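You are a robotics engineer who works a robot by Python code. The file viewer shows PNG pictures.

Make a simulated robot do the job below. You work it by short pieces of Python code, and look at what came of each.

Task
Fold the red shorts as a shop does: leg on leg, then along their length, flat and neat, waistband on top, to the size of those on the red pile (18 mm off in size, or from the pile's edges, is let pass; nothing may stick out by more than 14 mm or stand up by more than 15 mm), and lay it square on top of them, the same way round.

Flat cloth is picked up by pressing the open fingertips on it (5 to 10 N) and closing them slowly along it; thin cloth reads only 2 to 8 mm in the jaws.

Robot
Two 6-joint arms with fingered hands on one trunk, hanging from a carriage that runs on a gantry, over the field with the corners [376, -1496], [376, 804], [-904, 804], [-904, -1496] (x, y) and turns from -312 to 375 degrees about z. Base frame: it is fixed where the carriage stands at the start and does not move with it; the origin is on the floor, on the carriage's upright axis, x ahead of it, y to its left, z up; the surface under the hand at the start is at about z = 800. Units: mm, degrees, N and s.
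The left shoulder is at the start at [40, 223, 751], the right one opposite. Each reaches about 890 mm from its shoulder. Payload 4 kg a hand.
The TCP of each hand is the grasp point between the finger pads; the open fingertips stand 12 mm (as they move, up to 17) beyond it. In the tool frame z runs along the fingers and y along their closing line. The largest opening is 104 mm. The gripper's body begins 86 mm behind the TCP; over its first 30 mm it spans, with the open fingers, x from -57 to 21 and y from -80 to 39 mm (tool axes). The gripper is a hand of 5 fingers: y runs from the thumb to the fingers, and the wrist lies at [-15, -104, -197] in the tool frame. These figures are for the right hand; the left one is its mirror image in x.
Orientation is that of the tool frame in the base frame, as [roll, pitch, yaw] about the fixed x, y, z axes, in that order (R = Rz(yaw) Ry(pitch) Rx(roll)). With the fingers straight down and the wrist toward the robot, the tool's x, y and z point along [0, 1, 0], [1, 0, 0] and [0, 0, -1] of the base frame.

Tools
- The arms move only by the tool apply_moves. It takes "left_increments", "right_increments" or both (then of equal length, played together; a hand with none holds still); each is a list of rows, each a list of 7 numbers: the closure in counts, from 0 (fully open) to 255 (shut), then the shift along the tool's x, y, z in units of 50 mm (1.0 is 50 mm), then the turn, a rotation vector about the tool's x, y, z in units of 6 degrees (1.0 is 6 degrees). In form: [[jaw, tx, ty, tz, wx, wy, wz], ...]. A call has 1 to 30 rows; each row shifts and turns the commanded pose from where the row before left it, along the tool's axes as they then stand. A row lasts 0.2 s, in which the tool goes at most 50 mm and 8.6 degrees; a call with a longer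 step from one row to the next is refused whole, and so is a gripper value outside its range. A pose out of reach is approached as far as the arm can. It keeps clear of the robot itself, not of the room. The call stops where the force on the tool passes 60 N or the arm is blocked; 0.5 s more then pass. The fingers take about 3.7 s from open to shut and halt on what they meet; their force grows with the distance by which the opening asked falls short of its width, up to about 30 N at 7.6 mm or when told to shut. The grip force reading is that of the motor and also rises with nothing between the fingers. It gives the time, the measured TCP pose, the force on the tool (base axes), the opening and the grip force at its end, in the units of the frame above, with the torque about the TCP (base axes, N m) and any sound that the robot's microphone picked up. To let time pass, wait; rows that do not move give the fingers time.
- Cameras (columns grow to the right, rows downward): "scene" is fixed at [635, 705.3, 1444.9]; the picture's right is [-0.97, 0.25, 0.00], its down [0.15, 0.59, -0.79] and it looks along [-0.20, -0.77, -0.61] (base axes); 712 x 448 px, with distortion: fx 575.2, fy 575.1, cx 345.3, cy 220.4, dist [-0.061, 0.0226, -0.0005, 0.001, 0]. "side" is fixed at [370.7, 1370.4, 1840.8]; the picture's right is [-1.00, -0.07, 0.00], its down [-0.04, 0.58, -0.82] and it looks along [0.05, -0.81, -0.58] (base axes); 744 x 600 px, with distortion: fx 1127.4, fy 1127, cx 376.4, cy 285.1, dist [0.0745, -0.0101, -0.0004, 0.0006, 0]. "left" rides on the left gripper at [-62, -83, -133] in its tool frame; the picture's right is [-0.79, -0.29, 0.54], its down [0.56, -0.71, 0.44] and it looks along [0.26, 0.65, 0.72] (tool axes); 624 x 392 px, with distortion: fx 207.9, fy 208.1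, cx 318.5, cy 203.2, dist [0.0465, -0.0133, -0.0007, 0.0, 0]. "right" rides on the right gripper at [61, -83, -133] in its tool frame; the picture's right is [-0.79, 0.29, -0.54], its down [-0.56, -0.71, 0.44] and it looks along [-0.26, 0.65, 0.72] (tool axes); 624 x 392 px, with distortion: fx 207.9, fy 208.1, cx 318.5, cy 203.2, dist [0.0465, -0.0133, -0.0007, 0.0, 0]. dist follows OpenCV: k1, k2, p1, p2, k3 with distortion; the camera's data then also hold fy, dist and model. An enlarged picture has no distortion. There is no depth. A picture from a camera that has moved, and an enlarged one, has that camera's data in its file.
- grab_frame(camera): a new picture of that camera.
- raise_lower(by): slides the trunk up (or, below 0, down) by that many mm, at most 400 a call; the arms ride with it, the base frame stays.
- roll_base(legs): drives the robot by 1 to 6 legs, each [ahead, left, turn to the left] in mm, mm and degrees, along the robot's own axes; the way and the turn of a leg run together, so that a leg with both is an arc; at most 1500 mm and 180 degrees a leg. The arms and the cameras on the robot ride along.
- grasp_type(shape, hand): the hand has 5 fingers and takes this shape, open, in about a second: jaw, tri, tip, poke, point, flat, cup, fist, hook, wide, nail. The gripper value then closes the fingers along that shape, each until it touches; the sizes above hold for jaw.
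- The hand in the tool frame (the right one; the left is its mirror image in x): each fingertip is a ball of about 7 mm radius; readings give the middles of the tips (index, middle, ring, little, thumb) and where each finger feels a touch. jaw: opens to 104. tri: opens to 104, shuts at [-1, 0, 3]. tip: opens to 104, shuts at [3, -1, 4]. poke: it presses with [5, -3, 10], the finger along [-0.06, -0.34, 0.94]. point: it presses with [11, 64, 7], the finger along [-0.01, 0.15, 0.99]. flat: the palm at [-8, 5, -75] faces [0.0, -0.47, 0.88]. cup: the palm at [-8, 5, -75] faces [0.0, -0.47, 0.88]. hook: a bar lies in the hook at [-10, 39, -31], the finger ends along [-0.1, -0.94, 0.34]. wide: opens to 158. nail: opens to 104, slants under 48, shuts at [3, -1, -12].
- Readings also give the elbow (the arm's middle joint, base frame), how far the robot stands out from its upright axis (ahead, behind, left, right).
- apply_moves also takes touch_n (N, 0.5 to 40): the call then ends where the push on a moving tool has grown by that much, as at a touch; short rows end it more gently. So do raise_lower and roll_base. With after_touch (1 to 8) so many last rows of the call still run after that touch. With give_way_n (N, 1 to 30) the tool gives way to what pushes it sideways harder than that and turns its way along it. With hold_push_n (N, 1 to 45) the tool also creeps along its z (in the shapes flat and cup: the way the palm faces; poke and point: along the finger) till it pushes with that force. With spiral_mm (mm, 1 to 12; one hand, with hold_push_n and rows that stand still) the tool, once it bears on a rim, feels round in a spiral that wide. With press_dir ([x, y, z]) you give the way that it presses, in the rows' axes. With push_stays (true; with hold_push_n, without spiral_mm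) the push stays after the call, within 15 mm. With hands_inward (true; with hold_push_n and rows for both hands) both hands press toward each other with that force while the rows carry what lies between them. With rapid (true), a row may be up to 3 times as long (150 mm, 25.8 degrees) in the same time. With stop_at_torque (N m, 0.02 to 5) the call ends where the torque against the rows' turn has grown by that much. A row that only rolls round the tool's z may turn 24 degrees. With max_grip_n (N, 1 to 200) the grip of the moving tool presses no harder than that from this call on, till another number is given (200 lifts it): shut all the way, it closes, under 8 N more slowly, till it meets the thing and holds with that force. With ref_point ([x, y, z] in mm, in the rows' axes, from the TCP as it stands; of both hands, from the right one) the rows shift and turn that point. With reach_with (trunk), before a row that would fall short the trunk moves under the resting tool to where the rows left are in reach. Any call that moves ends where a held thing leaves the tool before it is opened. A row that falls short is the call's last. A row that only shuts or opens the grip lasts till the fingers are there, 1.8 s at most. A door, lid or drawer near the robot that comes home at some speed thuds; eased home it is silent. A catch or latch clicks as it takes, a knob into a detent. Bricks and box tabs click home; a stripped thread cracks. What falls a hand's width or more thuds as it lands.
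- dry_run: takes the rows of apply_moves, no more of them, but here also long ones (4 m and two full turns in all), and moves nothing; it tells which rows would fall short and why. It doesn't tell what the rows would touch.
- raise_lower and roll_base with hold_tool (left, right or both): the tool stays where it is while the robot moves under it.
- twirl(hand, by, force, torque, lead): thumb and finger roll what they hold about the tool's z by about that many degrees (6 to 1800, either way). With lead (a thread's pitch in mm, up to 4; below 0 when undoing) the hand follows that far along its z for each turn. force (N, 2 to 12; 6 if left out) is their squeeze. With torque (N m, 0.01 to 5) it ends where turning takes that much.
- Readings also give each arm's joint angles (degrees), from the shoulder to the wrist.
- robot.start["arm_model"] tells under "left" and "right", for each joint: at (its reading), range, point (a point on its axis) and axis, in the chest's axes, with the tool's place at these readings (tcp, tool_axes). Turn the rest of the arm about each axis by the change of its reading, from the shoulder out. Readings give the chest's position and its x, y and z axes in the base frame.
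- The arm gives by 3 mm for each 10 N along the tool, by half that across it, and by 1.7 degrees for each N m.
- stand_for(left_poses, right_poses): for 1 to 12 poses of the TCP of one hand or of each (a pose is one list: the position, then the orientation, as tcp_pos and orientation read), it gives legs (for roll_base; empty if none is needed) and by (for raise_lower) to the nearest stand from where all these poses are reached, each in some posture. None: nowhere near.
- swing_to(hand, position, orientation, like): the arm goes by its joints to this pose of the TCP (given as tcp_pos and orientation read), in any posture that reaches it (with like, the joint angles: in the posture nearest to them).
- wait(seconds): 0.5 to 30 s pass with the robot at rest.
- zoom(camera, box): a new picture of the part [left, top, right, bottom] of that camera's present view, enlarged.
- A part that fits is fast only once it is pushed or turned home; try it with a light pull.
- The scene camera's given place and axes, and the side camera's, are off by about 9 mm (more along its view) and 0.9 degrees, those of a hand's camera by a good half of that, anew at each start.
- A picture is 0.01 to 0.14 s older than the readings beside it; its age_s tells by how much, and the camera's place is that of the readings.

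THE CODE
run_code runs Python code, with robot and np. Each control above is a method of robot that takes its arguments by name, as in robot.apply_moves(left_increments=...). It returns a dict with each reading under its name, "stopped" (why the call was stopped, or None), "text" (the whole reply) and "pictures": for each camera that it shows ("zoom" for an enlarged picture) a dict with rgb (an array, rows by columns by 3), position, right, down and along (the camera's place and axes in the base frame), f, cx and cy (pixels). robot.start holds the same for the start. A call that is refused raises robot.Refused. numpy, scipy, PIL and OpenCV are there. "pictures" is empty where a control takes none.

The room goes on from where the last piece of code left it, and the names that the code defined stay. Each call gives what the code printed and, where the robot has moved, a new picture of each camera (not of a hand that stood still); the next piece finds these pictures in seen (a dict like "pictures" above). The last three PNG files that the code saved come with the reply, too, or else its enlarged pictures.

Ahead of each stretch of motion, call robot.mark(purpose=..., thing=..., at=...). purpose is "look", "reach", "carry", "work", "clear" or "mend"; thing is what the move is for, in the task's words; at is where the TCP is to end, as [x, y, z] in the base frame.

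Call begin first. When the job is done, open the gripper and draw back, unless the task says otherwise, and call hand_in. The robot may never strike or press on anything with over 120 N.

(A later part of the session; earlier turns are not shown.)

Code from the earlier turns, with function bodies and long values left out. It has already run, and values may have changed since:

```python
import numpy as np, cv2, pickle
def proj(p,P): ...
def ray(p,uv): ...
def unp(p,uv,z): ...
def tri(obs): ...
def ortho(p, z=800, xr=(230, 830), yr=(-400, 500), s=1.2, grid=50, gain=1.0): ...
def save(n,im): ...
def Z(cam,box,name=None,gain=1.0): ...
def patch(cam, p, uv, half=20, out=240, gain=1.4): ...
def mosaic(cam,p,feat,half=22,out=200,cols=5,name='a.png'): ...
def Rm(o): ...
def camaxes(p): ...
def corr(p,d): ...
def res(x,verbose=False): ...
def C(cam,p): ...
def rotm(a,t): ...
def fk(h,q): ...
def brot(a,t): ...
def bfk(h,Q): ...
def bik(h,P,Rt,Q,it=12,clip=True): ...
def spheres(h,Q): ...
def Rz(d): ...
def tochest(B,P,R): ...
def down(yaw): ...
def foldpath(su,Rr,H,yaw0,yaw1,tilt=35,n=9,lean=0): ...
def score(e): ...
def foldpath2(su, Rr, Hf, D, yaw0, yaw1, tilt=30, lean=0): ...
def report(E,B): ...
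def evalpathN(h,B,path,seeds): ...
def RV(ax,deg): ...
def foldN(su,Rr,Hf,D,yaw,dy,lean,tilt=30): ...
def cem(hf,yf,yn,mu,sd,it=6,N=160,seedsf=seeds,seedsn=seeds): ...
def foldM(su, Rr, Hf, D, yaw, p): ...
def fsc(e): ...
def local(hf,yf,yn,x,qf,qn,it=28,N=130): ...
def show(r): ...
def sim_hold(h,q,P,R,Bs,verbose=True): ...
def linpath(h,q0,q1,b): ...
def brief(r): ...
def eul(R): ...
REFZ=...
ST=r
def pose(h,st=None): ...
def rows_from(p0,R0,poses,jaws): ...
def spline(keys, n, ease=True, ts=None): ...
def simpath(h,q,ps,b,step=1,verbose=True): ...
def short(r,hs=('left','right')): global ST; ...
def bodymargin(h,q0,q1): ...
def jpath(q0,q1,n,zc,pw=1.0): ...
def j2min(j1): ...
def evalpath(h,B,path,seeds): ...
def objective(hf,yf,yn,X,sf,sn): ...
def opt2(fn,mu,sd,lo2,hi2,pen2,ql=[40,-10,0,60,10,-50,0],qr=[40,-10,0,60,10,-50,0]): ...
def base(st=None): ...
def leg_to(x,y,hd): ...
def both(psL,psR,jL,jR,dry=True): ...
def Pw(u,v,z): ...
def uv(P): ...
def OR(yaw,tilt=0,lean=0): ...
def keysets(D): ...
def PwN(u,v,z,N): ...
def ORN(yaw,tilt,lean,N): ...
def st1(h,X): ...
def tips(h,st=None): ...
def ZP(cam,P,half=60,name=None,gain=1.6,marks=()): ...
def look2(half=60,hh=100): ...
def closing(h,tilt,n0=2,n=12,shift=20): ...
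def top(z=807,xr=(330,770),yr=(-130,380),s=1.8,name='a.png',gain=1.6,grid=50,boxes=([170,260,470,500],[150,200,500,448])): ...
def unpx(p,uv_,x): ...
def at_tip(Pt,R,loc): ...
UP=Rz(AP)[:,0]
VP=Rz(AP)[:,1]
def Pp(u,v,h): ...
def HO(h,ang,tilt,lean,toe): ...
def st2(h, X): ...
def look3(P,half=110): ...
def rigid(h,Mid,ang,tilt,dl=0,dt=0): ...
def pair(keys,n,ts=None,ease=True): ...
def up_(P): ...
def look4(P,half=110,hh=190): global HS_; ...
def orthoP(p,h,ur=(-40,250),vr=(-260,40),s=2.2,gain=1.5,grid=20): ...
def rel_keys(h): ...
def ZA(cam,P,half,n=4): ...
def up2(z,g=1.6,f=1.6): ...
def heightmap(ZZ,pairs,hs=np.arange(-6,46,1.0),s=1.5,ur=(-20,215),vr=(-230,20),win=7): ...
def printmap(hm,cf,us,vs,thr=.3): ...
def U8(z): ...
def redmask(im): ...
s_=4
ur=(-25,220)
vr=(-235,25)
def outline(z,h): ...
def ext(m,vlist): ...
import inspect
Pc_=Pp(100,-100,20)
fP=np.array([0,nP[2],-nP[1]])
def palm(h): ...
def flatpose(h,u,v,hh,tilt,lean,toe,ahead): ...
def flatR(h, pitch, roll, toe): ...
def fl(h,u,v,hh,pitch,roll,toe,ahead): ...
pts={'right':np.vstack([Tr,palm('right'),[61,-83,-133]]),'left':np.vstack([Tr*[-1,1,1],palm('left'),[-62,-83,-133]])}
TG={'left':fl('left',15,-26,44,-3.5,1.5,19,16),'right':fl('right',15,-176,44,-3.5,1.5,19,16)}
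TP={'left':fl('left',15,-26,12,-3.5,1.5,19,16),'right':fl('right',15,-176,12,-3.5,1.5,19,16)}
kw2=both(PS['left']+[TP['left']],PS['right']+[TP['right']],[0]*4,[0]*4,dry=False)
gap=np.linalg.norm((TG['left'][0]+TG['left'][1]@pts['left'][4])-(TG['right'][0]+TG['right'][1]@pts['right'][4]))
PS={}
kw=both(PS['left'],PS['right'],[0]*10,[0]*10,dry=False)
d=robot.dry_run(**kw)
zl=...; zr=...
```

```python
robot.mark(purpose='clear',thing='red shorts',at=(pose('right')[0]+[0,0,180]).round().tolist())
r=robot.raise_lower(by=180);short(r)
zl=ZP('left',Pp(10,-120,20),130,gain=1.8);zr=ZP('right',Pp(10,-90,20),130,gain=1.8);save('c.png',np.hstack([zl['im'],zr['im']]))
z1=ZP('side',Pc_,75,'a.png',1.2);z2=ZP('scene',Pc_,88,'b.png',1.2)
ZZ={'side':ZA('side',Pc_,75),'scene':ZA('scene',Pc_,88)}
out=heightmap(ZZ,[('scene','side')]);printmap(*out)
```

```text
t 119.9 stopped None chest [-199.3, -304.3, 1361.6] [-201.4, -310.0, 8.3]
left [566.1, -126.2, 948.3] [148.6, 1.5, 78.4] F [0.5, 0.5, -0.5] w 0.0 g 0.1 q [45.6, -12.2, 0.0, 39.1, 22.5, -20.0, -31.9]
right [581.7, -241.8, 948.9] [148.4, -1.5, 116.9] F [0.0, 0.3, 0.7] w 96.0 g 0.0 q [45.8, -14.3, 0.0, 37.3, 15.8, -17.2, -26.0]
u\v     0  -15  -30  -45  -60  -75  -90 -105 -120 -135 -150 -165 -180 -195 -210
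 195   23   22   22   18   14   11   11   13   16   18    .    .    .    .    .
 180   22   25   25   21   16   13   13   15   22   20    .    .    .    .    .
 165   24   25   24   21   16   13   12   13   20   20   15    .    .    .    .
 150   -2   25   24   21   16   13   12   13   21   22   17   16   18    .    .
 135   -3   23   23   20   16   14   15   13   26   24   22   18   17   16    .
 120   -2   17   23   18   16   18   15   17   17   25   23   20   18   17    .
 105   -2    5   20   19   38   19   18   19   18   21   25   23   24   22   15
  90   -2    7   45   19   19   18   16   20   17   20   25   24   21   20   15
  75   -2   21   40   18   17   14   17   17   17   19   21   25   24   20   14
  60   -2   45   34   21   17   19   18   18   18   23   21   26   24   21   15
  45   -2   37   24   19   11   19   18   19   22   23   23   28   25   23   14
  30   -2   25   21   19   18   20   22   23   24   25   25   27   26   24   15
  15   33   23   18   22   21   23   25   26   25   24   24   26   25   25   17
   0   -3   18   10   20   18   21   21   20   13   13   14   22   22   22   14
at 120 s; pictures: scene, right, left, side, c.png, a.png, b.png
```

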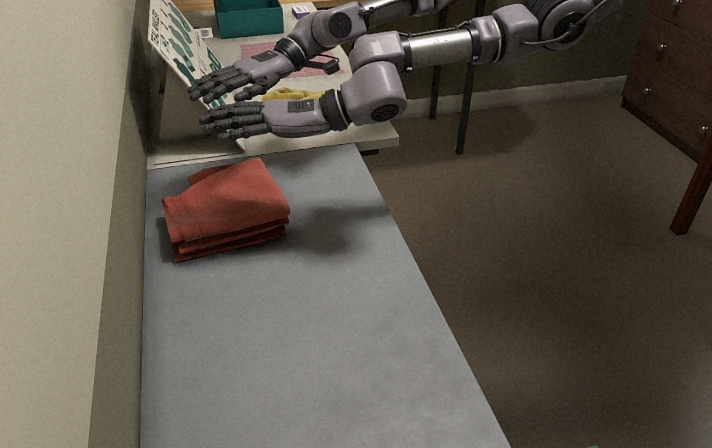

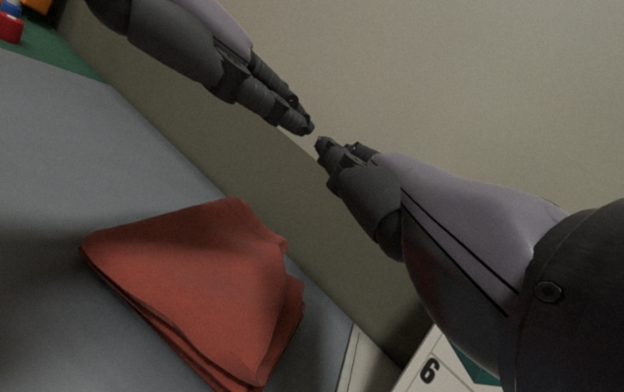

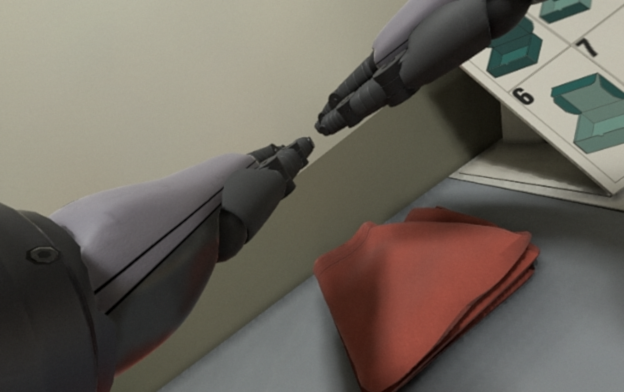

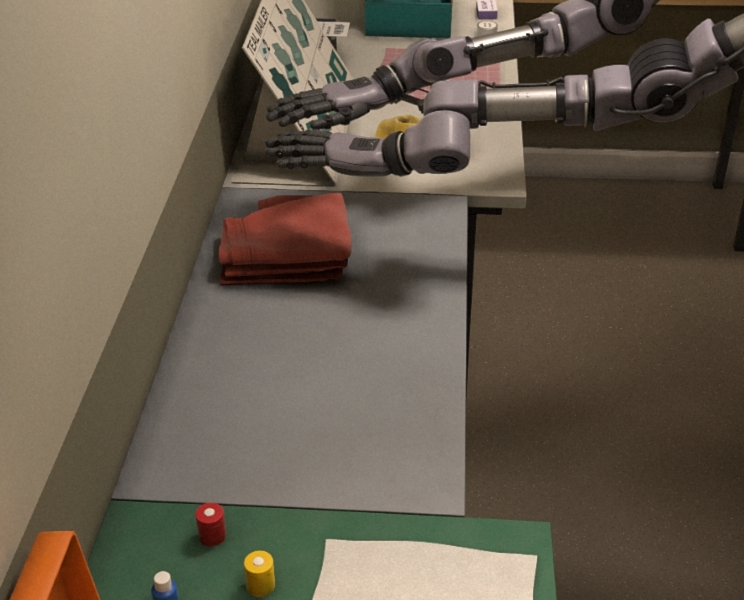

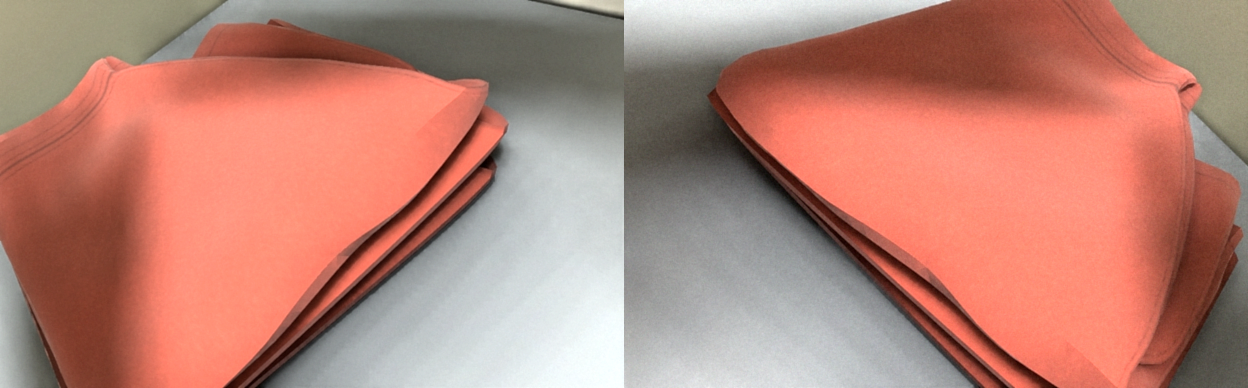

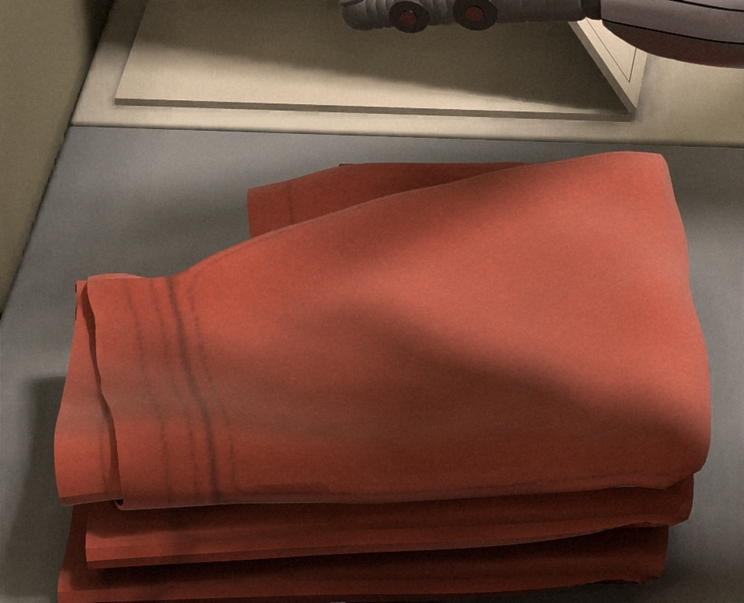

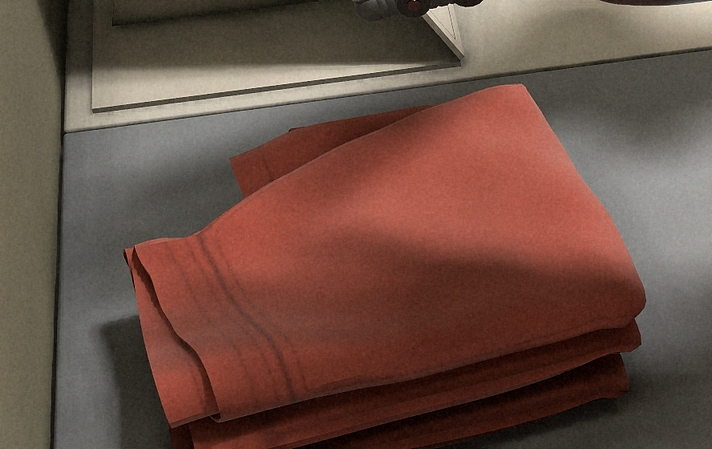

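```python
print(ur,vr,s_)
vl=list(range(-10,-205,-15))
for cam in ('side','scene'):
    for hh in (12,16,20):
        m=outline(ZZ[cam],hh);print(cam,hh,ext(m,vl))
print(type(REFZ), REFZ.keys() if isinstance(REFZ,dict) else '')
ZZ={'side':ZA('side',Pc_,75,n=10),'scene':ZA('scene',Pc_,88,n=10)}
out=heightmap(ZZ,[('scene','side')],win=9);printmap(*out)
A=orthoP(U8(ZZ['side']),16,ur,vr,s_,gain=1.5);B=orthoP(U8(ZZ['scene']),16,ur,vr,s_,gain=1.5)
save('a.png',np.hstack([A,B]))
```

```text
(-25, 220) (-235, 25) 4
side 12 [(np.float64(-5.2), np.float64(200.0)), (np.float64(-8.0), np.float64(202.0)), (np.float64(-9.0), np.float64(202.8)), (np.float64(-9.2), np.float64(202.0)), (np.float64(-9.2), np.float64(201.0)), (np.float64(-8.5), np.float64(199.8)), (np.float64(-6.5), np.float64(199.2)), (np.float64(-5.0), np.float64(199.2)), (np.float64(-5.2), np.float64(200.0)), (np.float64(-5.2), np.float64(159.0)), (np.float64(-4.2), np.float64(142.2)), (np.float64(-2.2), np.float64(143.5)), (np.float64(-1.0), np.float64(143.5))]
side 16 [(np.float64(-6.8), np.float64(200.2)), (np.float64(-8.2), np.float64(201.8)), (np.float64(-9.0), np.float64(202.0)), (np.float64(-9.2), np.float64(200.8)), (np.float64(-9.0), np.float64(199.8)), (np.float64(-7.5), np.float64(199.0)), (np.float64(-5.8), np.float64(198.5)), (np.float64(-4.8), np.float64(198.8)), (np.float64(-5.2), np.float64(195.8)), (np.float64(-4.8), np.float64(151.0)), (np.float64(-3.2), np.float64(142.5)), (np.float64(-1.5), np.float64(143.5)), (np.float64(-0.2), np.float64(127.2))]
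side 20 [(np.float64(-7.5), np.float64(200.2)), (np.float64(-8.2), np.float64(201.5)), (np.float64(-9.0), np.float64(200.8)), (np.float64(-9.0), np.float64(199.8)), (np.float64(-8.2), np.float64(198.5)), (np.float64(-6.5), np.float64(198.2)), (np.float64(-5.0), np.float64(198.0)), (np.float64(-4.8), np.float64(198.5)), (np.float64(-5.0), np.float64(159.8)), (np.float64(-4.0), np.float64(141.8)), (np.float64(-2.2), np.float64(142.5)), (np.float64(-0.8), np.float64(143.0)), (np.float64(1.2), np.float64(112.2))]
scene 12 [(np.float64(-4.8), np.float64(200.0)), (np.float64(-7.8), np.float64(200.8)), (np.float64(-8.5), np.float64(201.2)), (np.float64(-9.2), np.float64(201.2)), (np.float64(-9.5), np.float64(201.0)), (np.float64(-9.2), np.float64(200.0)), (np.float64(-7.2), np.float64(199.5)), (np.float64(-5.8), np.float64(199.5)), (np.float64(-5.2), np.float64(199.8)), (np.float64(-4.8), np.float64(155.8)), (np.float64(-4.2), np.float64(143.0)), (np.float64(-3.5), np.float64(143.5)), (np.float64(-2.8), np.float64(143.0))]
scene 16 [(np.float64(-5.0), np.float64(200.2)), (np.float64(-6.5), np.float64(201.0)), (np.float64(-7.5), np.float64(201.2)), (np.float64(-8.0), np.float64(201.2)), (np.float64(-8.2), np.float64(201.0)), (np.float64(-7.2), np.float64(200.0)), (np.float64(-5.2), np.float64(199.5)), (np.float64(-4.0), np.float64(199.5)), (np.float64(-3.8), np.float64(194.2)), (np.float64(-3.5), np.float64(148.2)), (np.float64(-2.5), np.float64(143.5)), (np.float64(-1.8), np.float64(144.0)), (np.float64(-1.5), np.float64(127.0))]
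scene 20 [(np.float64(-4.8), np.float64(200.8)), (np.float64(-5.5), np.float64(201.2)), (np.float64(-6.2), np.float64(201.2)), (np.float64(-6.8), np.float64(201.0)), (np.float64(-6.8), np.float64(200.5)), (np.float64(-5.0), np.float64(199.8)), (np.float64(-3.5), np.float64(199.5)), (np.float64(-2.5), np.float64(199.8)), (np.float64(-2.5), np.float64(159.8)), (np.float64(-1.8), np.float64(143.5)), (np.float64(-1.0), np.float64(144.0)), (np.float64(-0.2), np.float64(144.2)), (np.float64(1.8), np.float64(114.0))]
<class 'dict'> dict_keys(['scene', 'side', 'sideS', 'sceneS'])
u\v     0  -15  -30  -45  -60  -75  -90 -105 -120 -135 -150 -165 -180 -195 -210
 195   23   22   22   18   14   12   11   14   17   18   14    .    .    .    .
 180   23   25   24   20   16   13   12   14   19   21   15    .    .    .    .
 165   23   25   24   21   16   13   12   13   19   20   18   10    .    .    .
 150   -2   25   24   21   16   13   12   13   20   22   20   18   17   16    .
 135   -3   24   24   20   16   14   13   13   18   23   21   18   17   17   11
 120   -2   21   23   19   16   17   16   16   18   24   23   20   18   17   15
 105   -1   19   21   19   20   20   19   18   18   21   24   24   22   22   17
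  90   19   19   45   19   21   20   19   19   18   21   24   24   22   20   17
  75   19   19   20   20   17   17   18   18   18   20   23   24   24   22   17
  60   -2   44   22   20   17   19   18   19   19   21   22   25   24   23   17
  45   -2   37   22   19   17   19   20   20   22   23   24   25   25   23   16
  30   -2   23   20   20   20   21   22   23   24   24   25   25   26   25   18
  15   35   21   19   22   21   22   24   25   23   23   23   25   26   25   18
   0   -3   16   11   20   19   21   22   21   17   13   14   22   23   22   17
at 120 s; pictures: none, as the robot has not moved
```

```python
def ext2(m,vl): return [None if e is None else (float(e[0]),float(e[1])) for e in ext(m,vl)]
vl=list(range(-5,-215,-15));print(vl)
for cam in REFZ:
    z=REFZ[cam];print(cam,z['rgb'].shape,z['rgb'].dtype)
    for hh in (-3,):
        m=outline(z,hh);print(cam,hh,ext2(m,vl))
ims=[orthoP(U8(REFZ[k]),-2,ur,vr,s_,gain=1.5) for k in ('side','scene')]
save('a.png',np.hstack(ims))
A=orthoP(U8(ZZ['side']),16,ur,vr,s_,gain=1.5);B=orthoP(U8(ZZ['scene']),16,ur,vr,s_,gain=1.5)
save('b.png',np.hstack([A,B]))
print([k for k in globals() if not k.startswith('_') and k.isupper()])
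```

```text
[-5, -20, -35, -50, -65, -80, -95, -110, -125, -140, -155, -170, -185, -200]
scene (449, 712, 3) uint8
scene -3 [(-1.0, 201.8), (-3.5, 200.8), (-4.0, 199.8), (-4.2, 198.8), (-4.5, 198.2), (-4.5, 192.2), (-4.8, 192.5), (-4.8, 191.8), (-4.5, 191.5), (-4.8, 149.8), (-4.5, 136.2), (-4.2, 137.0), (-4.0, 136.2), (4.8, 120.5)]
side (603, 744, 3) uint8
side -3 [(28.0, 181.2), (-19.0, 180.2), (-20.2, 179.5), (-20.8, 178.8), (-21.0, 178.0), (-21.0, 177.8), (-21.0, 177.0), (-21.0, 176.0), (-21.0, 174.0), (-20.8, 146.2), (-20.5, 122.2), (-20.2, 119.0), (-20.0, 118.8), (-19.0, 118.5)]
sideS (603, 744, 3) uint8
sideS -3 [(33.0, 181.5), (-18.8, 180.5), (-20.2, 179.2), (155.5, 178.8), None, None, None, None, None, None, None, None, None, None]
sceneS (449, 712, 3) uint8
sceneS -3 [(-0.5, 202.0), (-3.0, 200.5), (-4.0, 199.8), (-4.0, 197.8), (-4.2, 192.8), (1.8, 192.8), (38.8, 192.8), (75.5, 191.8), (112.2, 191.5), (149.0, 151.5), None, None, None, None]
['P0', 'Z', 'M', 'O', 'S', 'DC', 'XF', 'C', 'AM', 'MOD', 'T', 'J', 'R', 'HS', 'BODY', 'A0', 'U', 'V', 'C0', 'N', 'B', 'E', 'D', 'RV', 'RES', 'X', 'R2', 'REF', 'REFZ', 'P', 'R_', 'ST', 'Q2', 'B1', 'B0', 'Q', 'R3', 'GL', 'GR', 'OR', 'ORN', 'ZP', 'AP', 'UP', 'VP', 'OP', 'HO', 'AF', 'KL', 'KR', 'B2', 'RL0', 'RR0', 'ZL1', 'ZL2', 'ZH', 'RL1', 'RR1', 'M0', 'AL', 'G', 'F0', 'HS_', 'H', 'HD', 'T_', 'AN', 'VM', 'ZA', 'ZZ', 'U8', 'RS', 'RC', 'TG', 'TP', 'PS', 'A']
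at 120 s; pictures: none, as the robot has not moved
```

```python
import os
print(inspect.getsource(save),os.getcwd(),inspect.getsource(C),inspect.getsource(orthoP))
ims=[orthoP(U8(REFZ['scene']),-2,ur,vr,2.5,gain=1.5),orthoP(U8(ZZ['scene']),16,ur,vr,2.5,gain=1.5)]
save('a.png',np.hstack(ims))
```

```text
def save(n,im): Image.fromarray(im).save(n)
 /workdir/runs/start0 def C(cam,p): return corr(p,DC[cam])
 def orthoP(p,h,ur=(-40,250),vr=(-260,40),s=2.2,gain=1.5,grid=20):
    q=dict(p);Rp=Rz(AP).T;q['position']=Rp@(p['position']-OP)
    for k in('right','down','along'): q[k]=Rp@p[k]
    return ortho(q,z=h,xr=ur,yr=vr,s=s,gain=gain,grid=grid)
at 120 s; pictures: a.png
```

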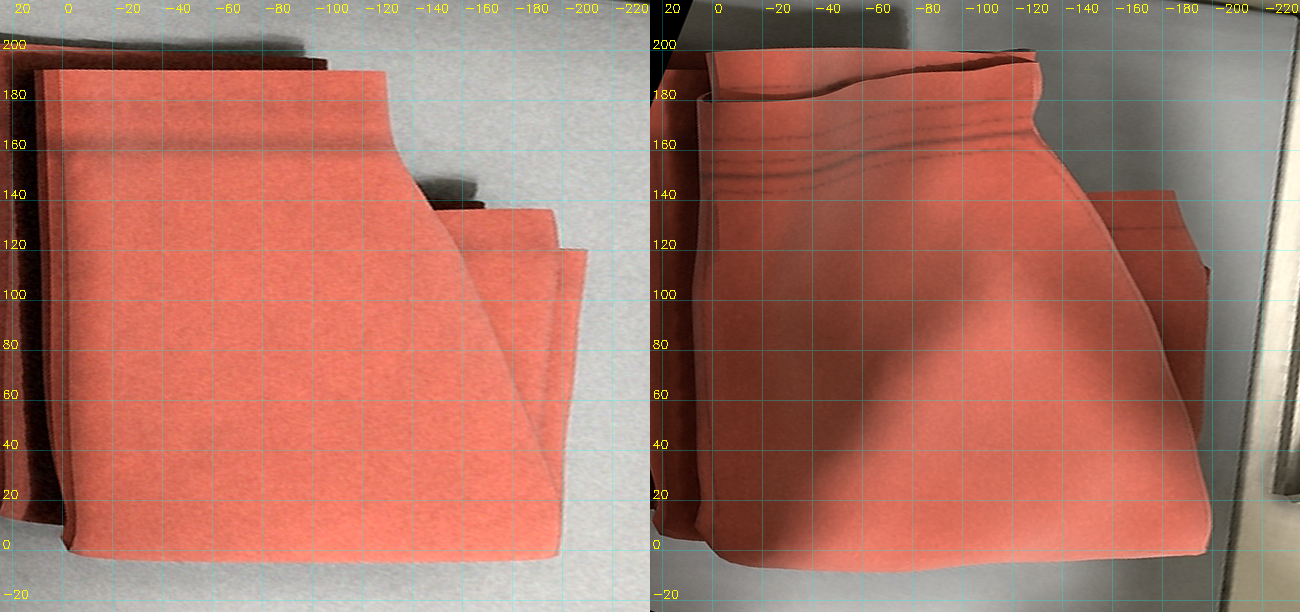

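```python
HS2={'left':ZA('left',Pp(90,-100,15),150),'right':ZA('right',Pp(90,-100,15),165)}
for k in HS2: print(k,up_(HS2[k]['position']).round(0))
ims=[orthoP(U8(HS2[k]),12,(-25,220),(-245,30),2.5,gain=1.9) for k in ('left','right')]
save('a.png',np.hstack(ims))
save('b.png',np.hstack([np.clip(HS2[k]['rgb']*1.9,0,255).astype(np.uint8) for k in ('left','right')]))
zl=ZP('left',Pp(70,-195,10),60,gain=2.2);zr=ZP('right',Pp(70,-195,10),100,gain=2.2);save('c.png',np.hstack([zl['im'],zr['im']]))
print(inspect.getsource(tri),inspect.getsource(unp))
```

```text
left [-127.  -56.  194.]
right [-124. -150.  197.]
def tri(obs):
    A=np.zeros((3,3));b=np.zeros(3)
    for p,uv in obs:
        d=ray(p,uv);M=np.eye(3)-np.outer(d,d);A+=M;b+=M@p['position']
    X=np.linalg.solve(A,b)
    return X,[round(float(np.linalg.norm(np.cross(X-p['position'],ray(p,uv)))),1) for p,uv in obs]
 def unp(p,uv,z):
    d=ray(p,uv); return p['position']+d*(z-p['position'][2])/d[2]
at 120 s; pictures: a.png, b.png, c.png
```

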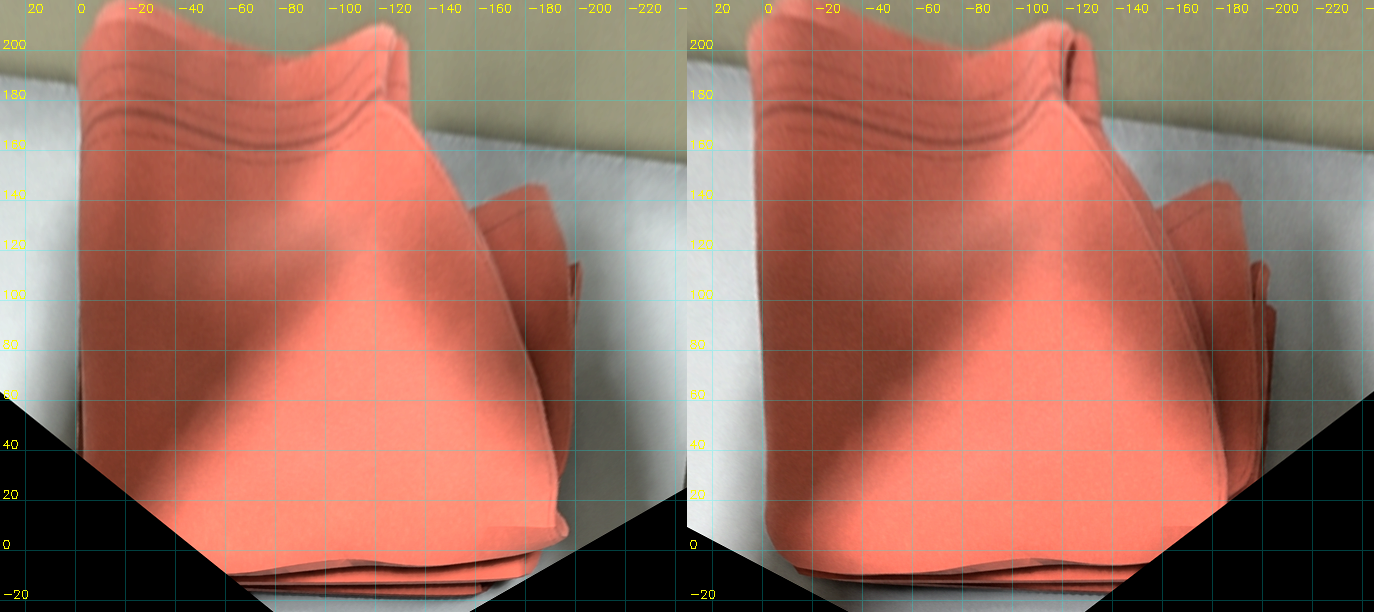

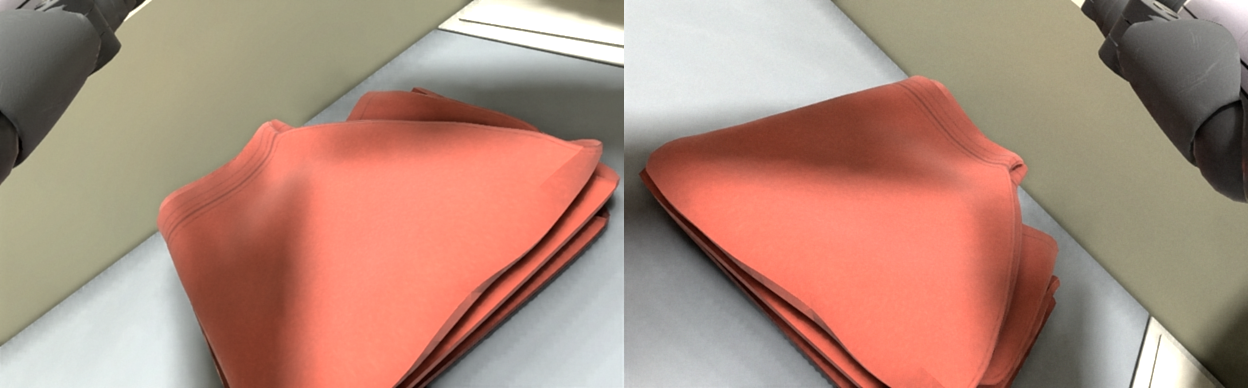

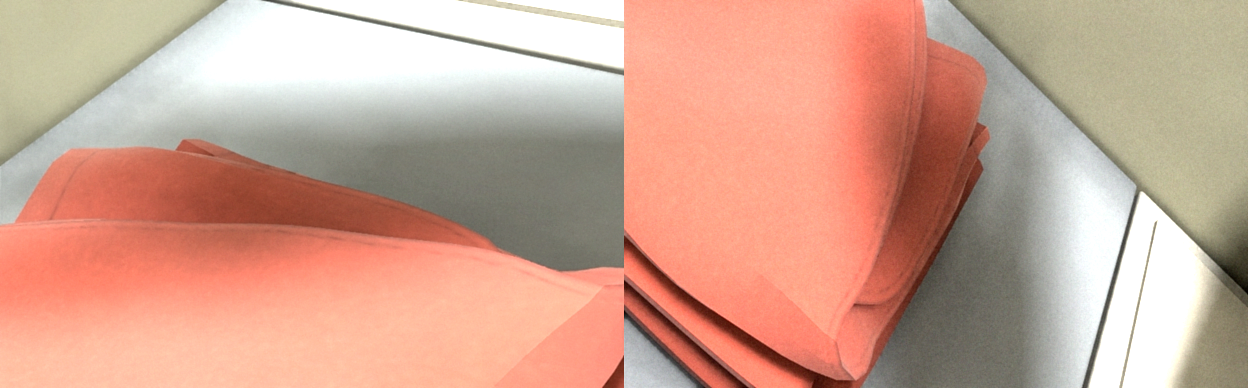

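```python
for nm in ('P0','Z','REF'):
    o=globals()[nm];print(nm,type(o),list(o.keys()) if isinstance(o,dict) else np.shape(o))
s0=robot.start['pictures']
now={k:robot.grab_frame(camera=k)['pictures'][k] for k in ('scene','side')}
save('a.png',np.hstack([s0['side']['rgb'],now['side']['rgb']]))
save('b.png',np.hstack([s0['scene']['rgb'],now['scene']['rgb']]))
ims=[v['rgb'] for v in Z.values() if isinstance(v,dict) and 'rgb' in v] if isinstance(Z,dict) else []
print([i.shape for i in ims])
if ims: save('c.png',np.hstack([np.clip(i[:440].astype(float)*1.5,0,255).astype(np.uint8) for i in ims[:2]]))
```

```text
P0 <class 'dict'> ['scene', 'right', 'left', 'side']
Z <class 'function'> ()
REF <class 'dict'> ['scene', 'right', 'left', 'side']
[]
at 120 s; pictures: a.png, b.png
```

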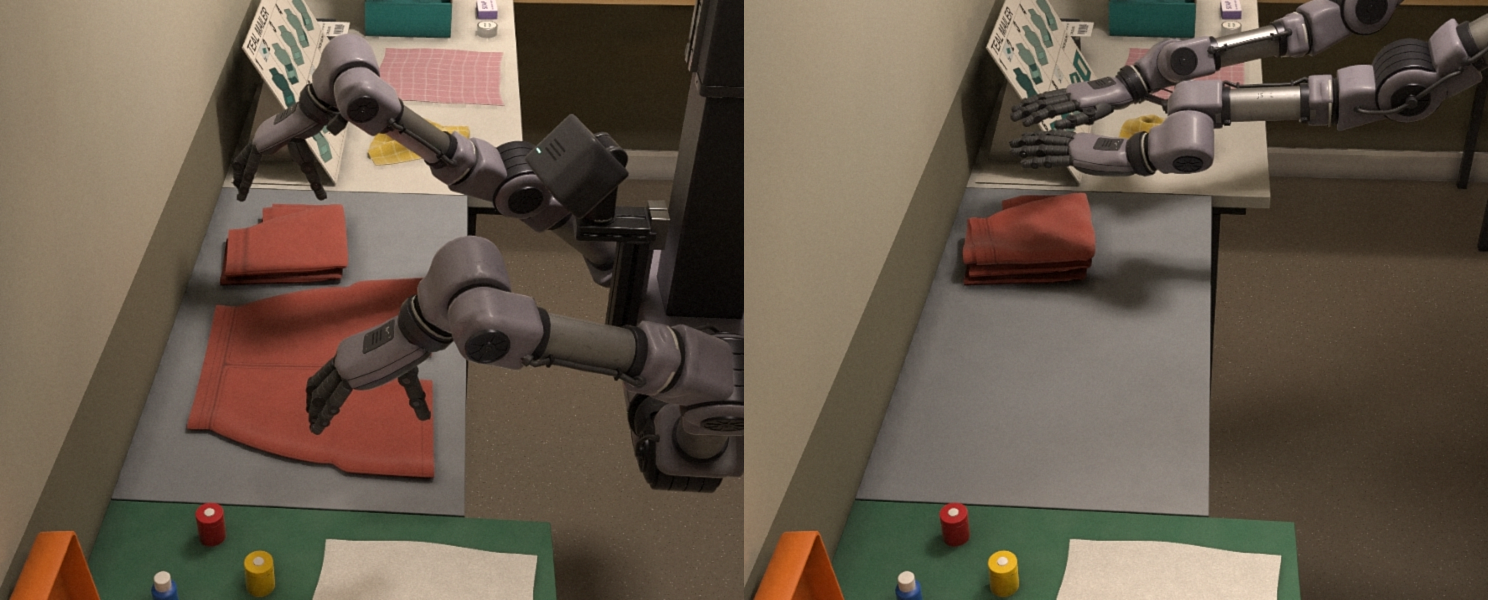

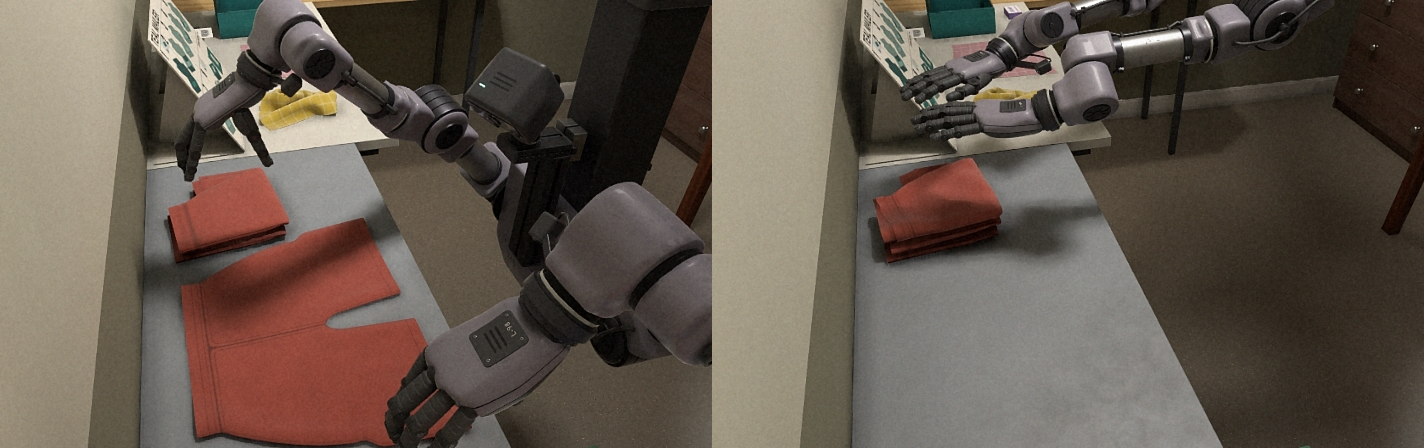

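```python
p=C('scene',now['scene'])
for nm,uv in (('red leg foot',(678,232)),('drawers foot',(625,105)),('drawers foot2',(700,160)),('table leg',(460,153))):
    print(nm,unp(p,uv,0).round(0))
for z in (400,750): print(unp(p,(708,165),z).round(0))
print(base())
```

```text
red leg foot [-1105.  -676.     0.]
drawers foot [-1579. -1693.     0.]
drawers foot2 [-1585. -1111.     0.]
table leg [ -482. -1444.     0.]
[-980. -581.  400.]
[-444. -158.  750.]
[-199.3        -304.3        1361.6           8.24434859]
at 120 s; pictures: none, as the robot has not moved
```

```python
robot.mark(purpose='clear',thing='red shorts',at=(pose('right')[0]-UP*170).round().tolist())
r=robot.roll_base(legs=[[-170,0,0]]);short(r)
r=robot.grasp_type(shape='jaw',hand='left');r=robot.grasp_type(shape='jaw',hand='right');short(r)
ZZ={'side':ZA('side',Pc_,75,n=6),'scene':ZA('scene',Pc_,88,n=6)}
out=heightmap(ZZ,[('scene','side')]);printmap(*out)
vl=list(range(-10,-205,-15))
for cam in ('side','scene'): print(cam,ext2(outline(ZZ[cam],14),vl))
z1=ZP('side',Pc_,75,'a.png',1.2);z2=ZP('scene',Pc_,88,'b.png',1.2)
zl=ZP('left',Pc_,90,gain=1.8);zr=ZP('right',Pc_,90,gain=1.8);save('c.png',np.hstack([zl['im'],zr['im']]))
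```

```text
t 121.6 stopped None chest [-365.8, -328.6, 1361.6] [-368.2, -323.6, 8.3]
left [399.1, -149.0, 948.0] [148.6, 1.5, 78.5] F [0.7, 0.4, -0.5] w 0.0 g 0.0 q [45.6, -12.2, 0.0, 39.1, 22.5, -20.0, -31.9]
right [415.1, -264.3, 948.9] [148.4, -1.6, 117.1] F [0.1, 0.4, 0.1] w 96.0 g 0.1 q [45.8, -14.3, 0.0, 37.2, 16.0, -17.2, -26.1]
t 123.4 stopped None chest [-366.2, -328.6, 1361.6] [-368.7, -323.7, 8.3]
left [398.7, -149.0, 948.2] [148.6, 1.5, 78.5] F [0.5, 0.2, -0.4] w 97.7 g 0.1 q [45.6, -12.2, 0.0, 39.1, 22.5, -20.1, -31.9]
right [414.7, -264.4, 949.1] [148.4, -1.5, 117.1] F [0.0, 0.3, 0.0] w 98.0 g 0.1 q [45.8, -14.3, 0.0, 37.2, 16.0, -17.2, -26.1]
u\v     0  -15  -30  -45  -60  -75  -90 -105 -120 -135 -150 -165 -180 -195 -210
 195   24   22   22   18   14   12   11   13   17   18    .    .    .    .    .
 180   24   25   24   20   15   13   13   14   20   20    .    .    .    .    .
 165   25   26   25   21   16   13   12   13   20   22    .    .    .    .    .
 150   -1   25   24   21   16   13   12   13   21   22   21   16   14   10    3
 135   -1   25   24   20   16   13   13   16   20   21   21   18   17   16    .
 120    0   22   20   18   16   15   16   17   18   22   22   20   18   16    9
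 105   18   22   20   18   18   18   18   18   18   22   24   23   19   16    .
  90   18   21   20   20   19   19   19   19   18   20   24   23   20   18   14
  75   18   21   20   19   19   18   18   18   19   19   22   24   22   19   13
  60   -2   20   21   20   19   18   18   19   19   21   22   25   24   22   15
  45   -4   20   21   20   20   20   20   20   21   23   24   26   26   22    .
  30   15   20   20   20   20   21   22   24   25   25   25   25   26   22    .
  15    0   20   20   21   21   22   24   25   25   24   24   26   26   24    .
   0    0   13   17   16   19   20   19   21   15   13   12   23   23   21    .
side [(-6.2, 200.2), (-8.2, 202.0), (-9.0, 202.5), (-9.2, 201.5), (-9.2, 200.5), (-8.0, 199.2), (-6.2, 198.8), (-5.0, 199.0), (-5.2, 199.8), (-5.0, 154.8), (-3.5, 142.2), (-1.8, 143.2), (-0.5, 135.8)]
scene [(-5.2, 200.2), (-7.0, 201.0), (-8.0, 201.2), (-8.8, 201.5), (-9.0, 201.2), (-8.2, 200.0), (-6.2, 199.5), (-5.0, 199.2), (-4.5, 200.0), (-4.0, 151.5), (-3.2, 143.0), (-2.5, 143.5), (-2.2, 133.8)]
at 131 s; pictures: scene, right, left, side, a.png, b.png, c.png
```

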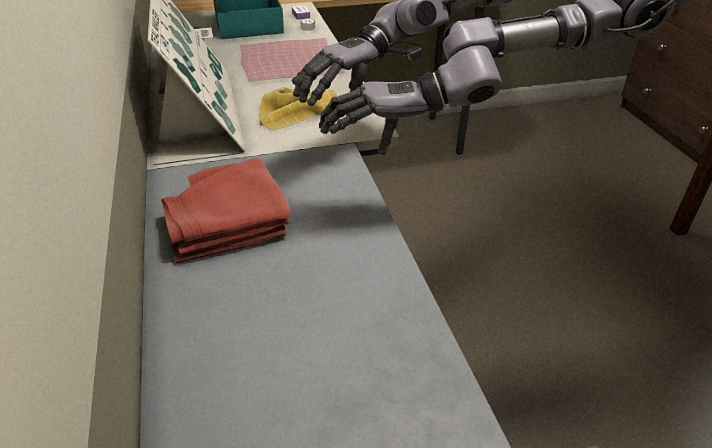

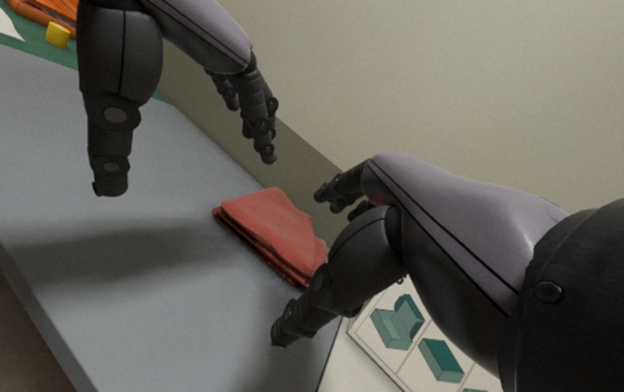

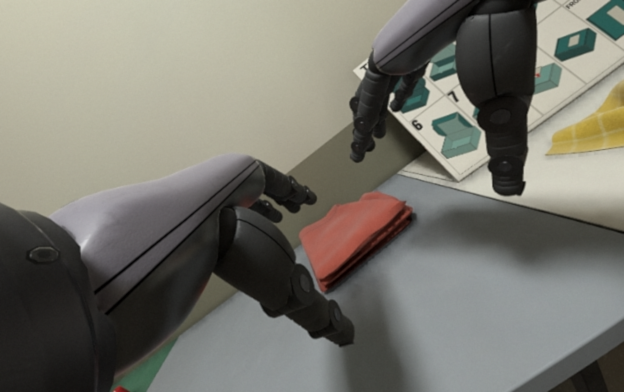

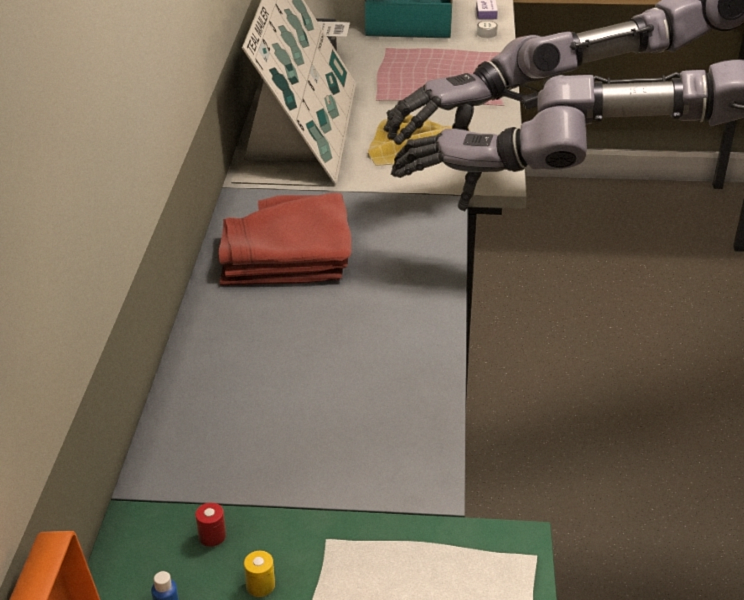

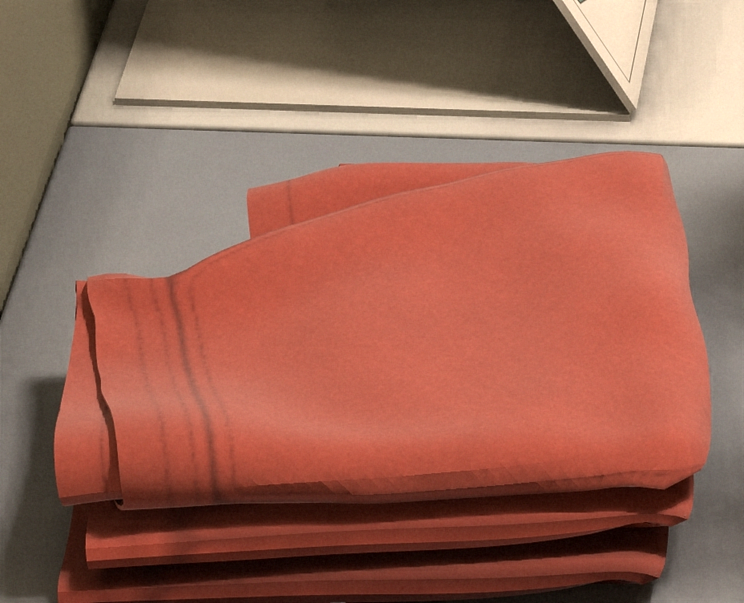

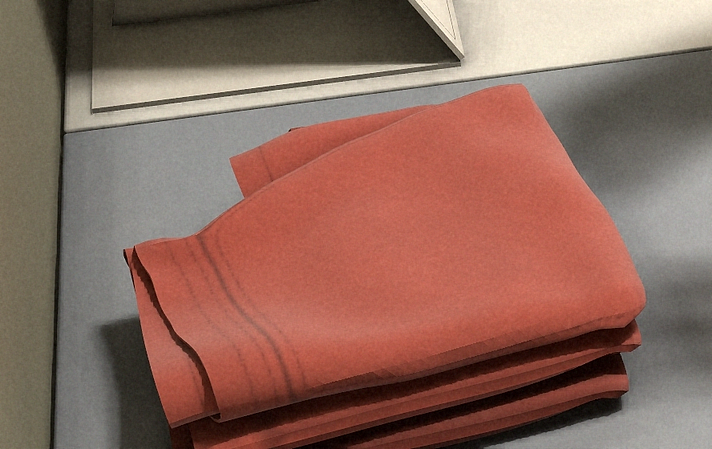

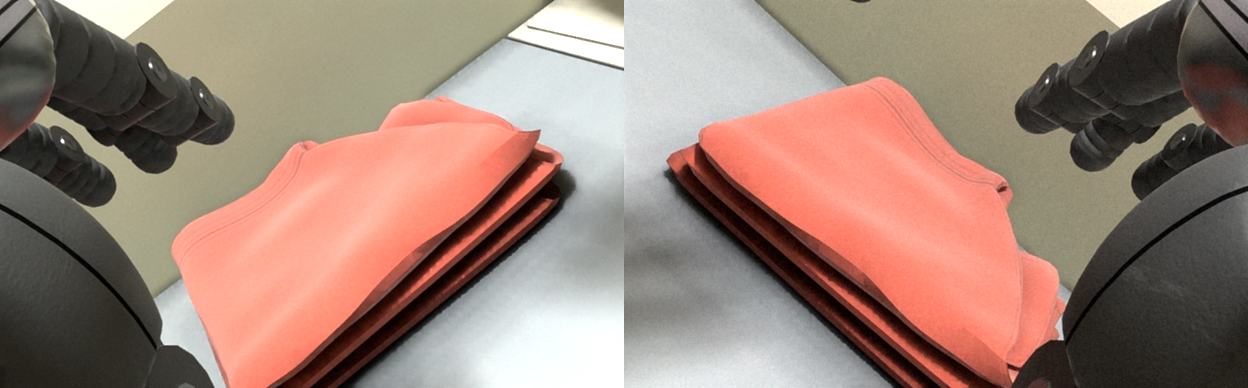

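Request:
hand_in()

```text
Handed in.
```

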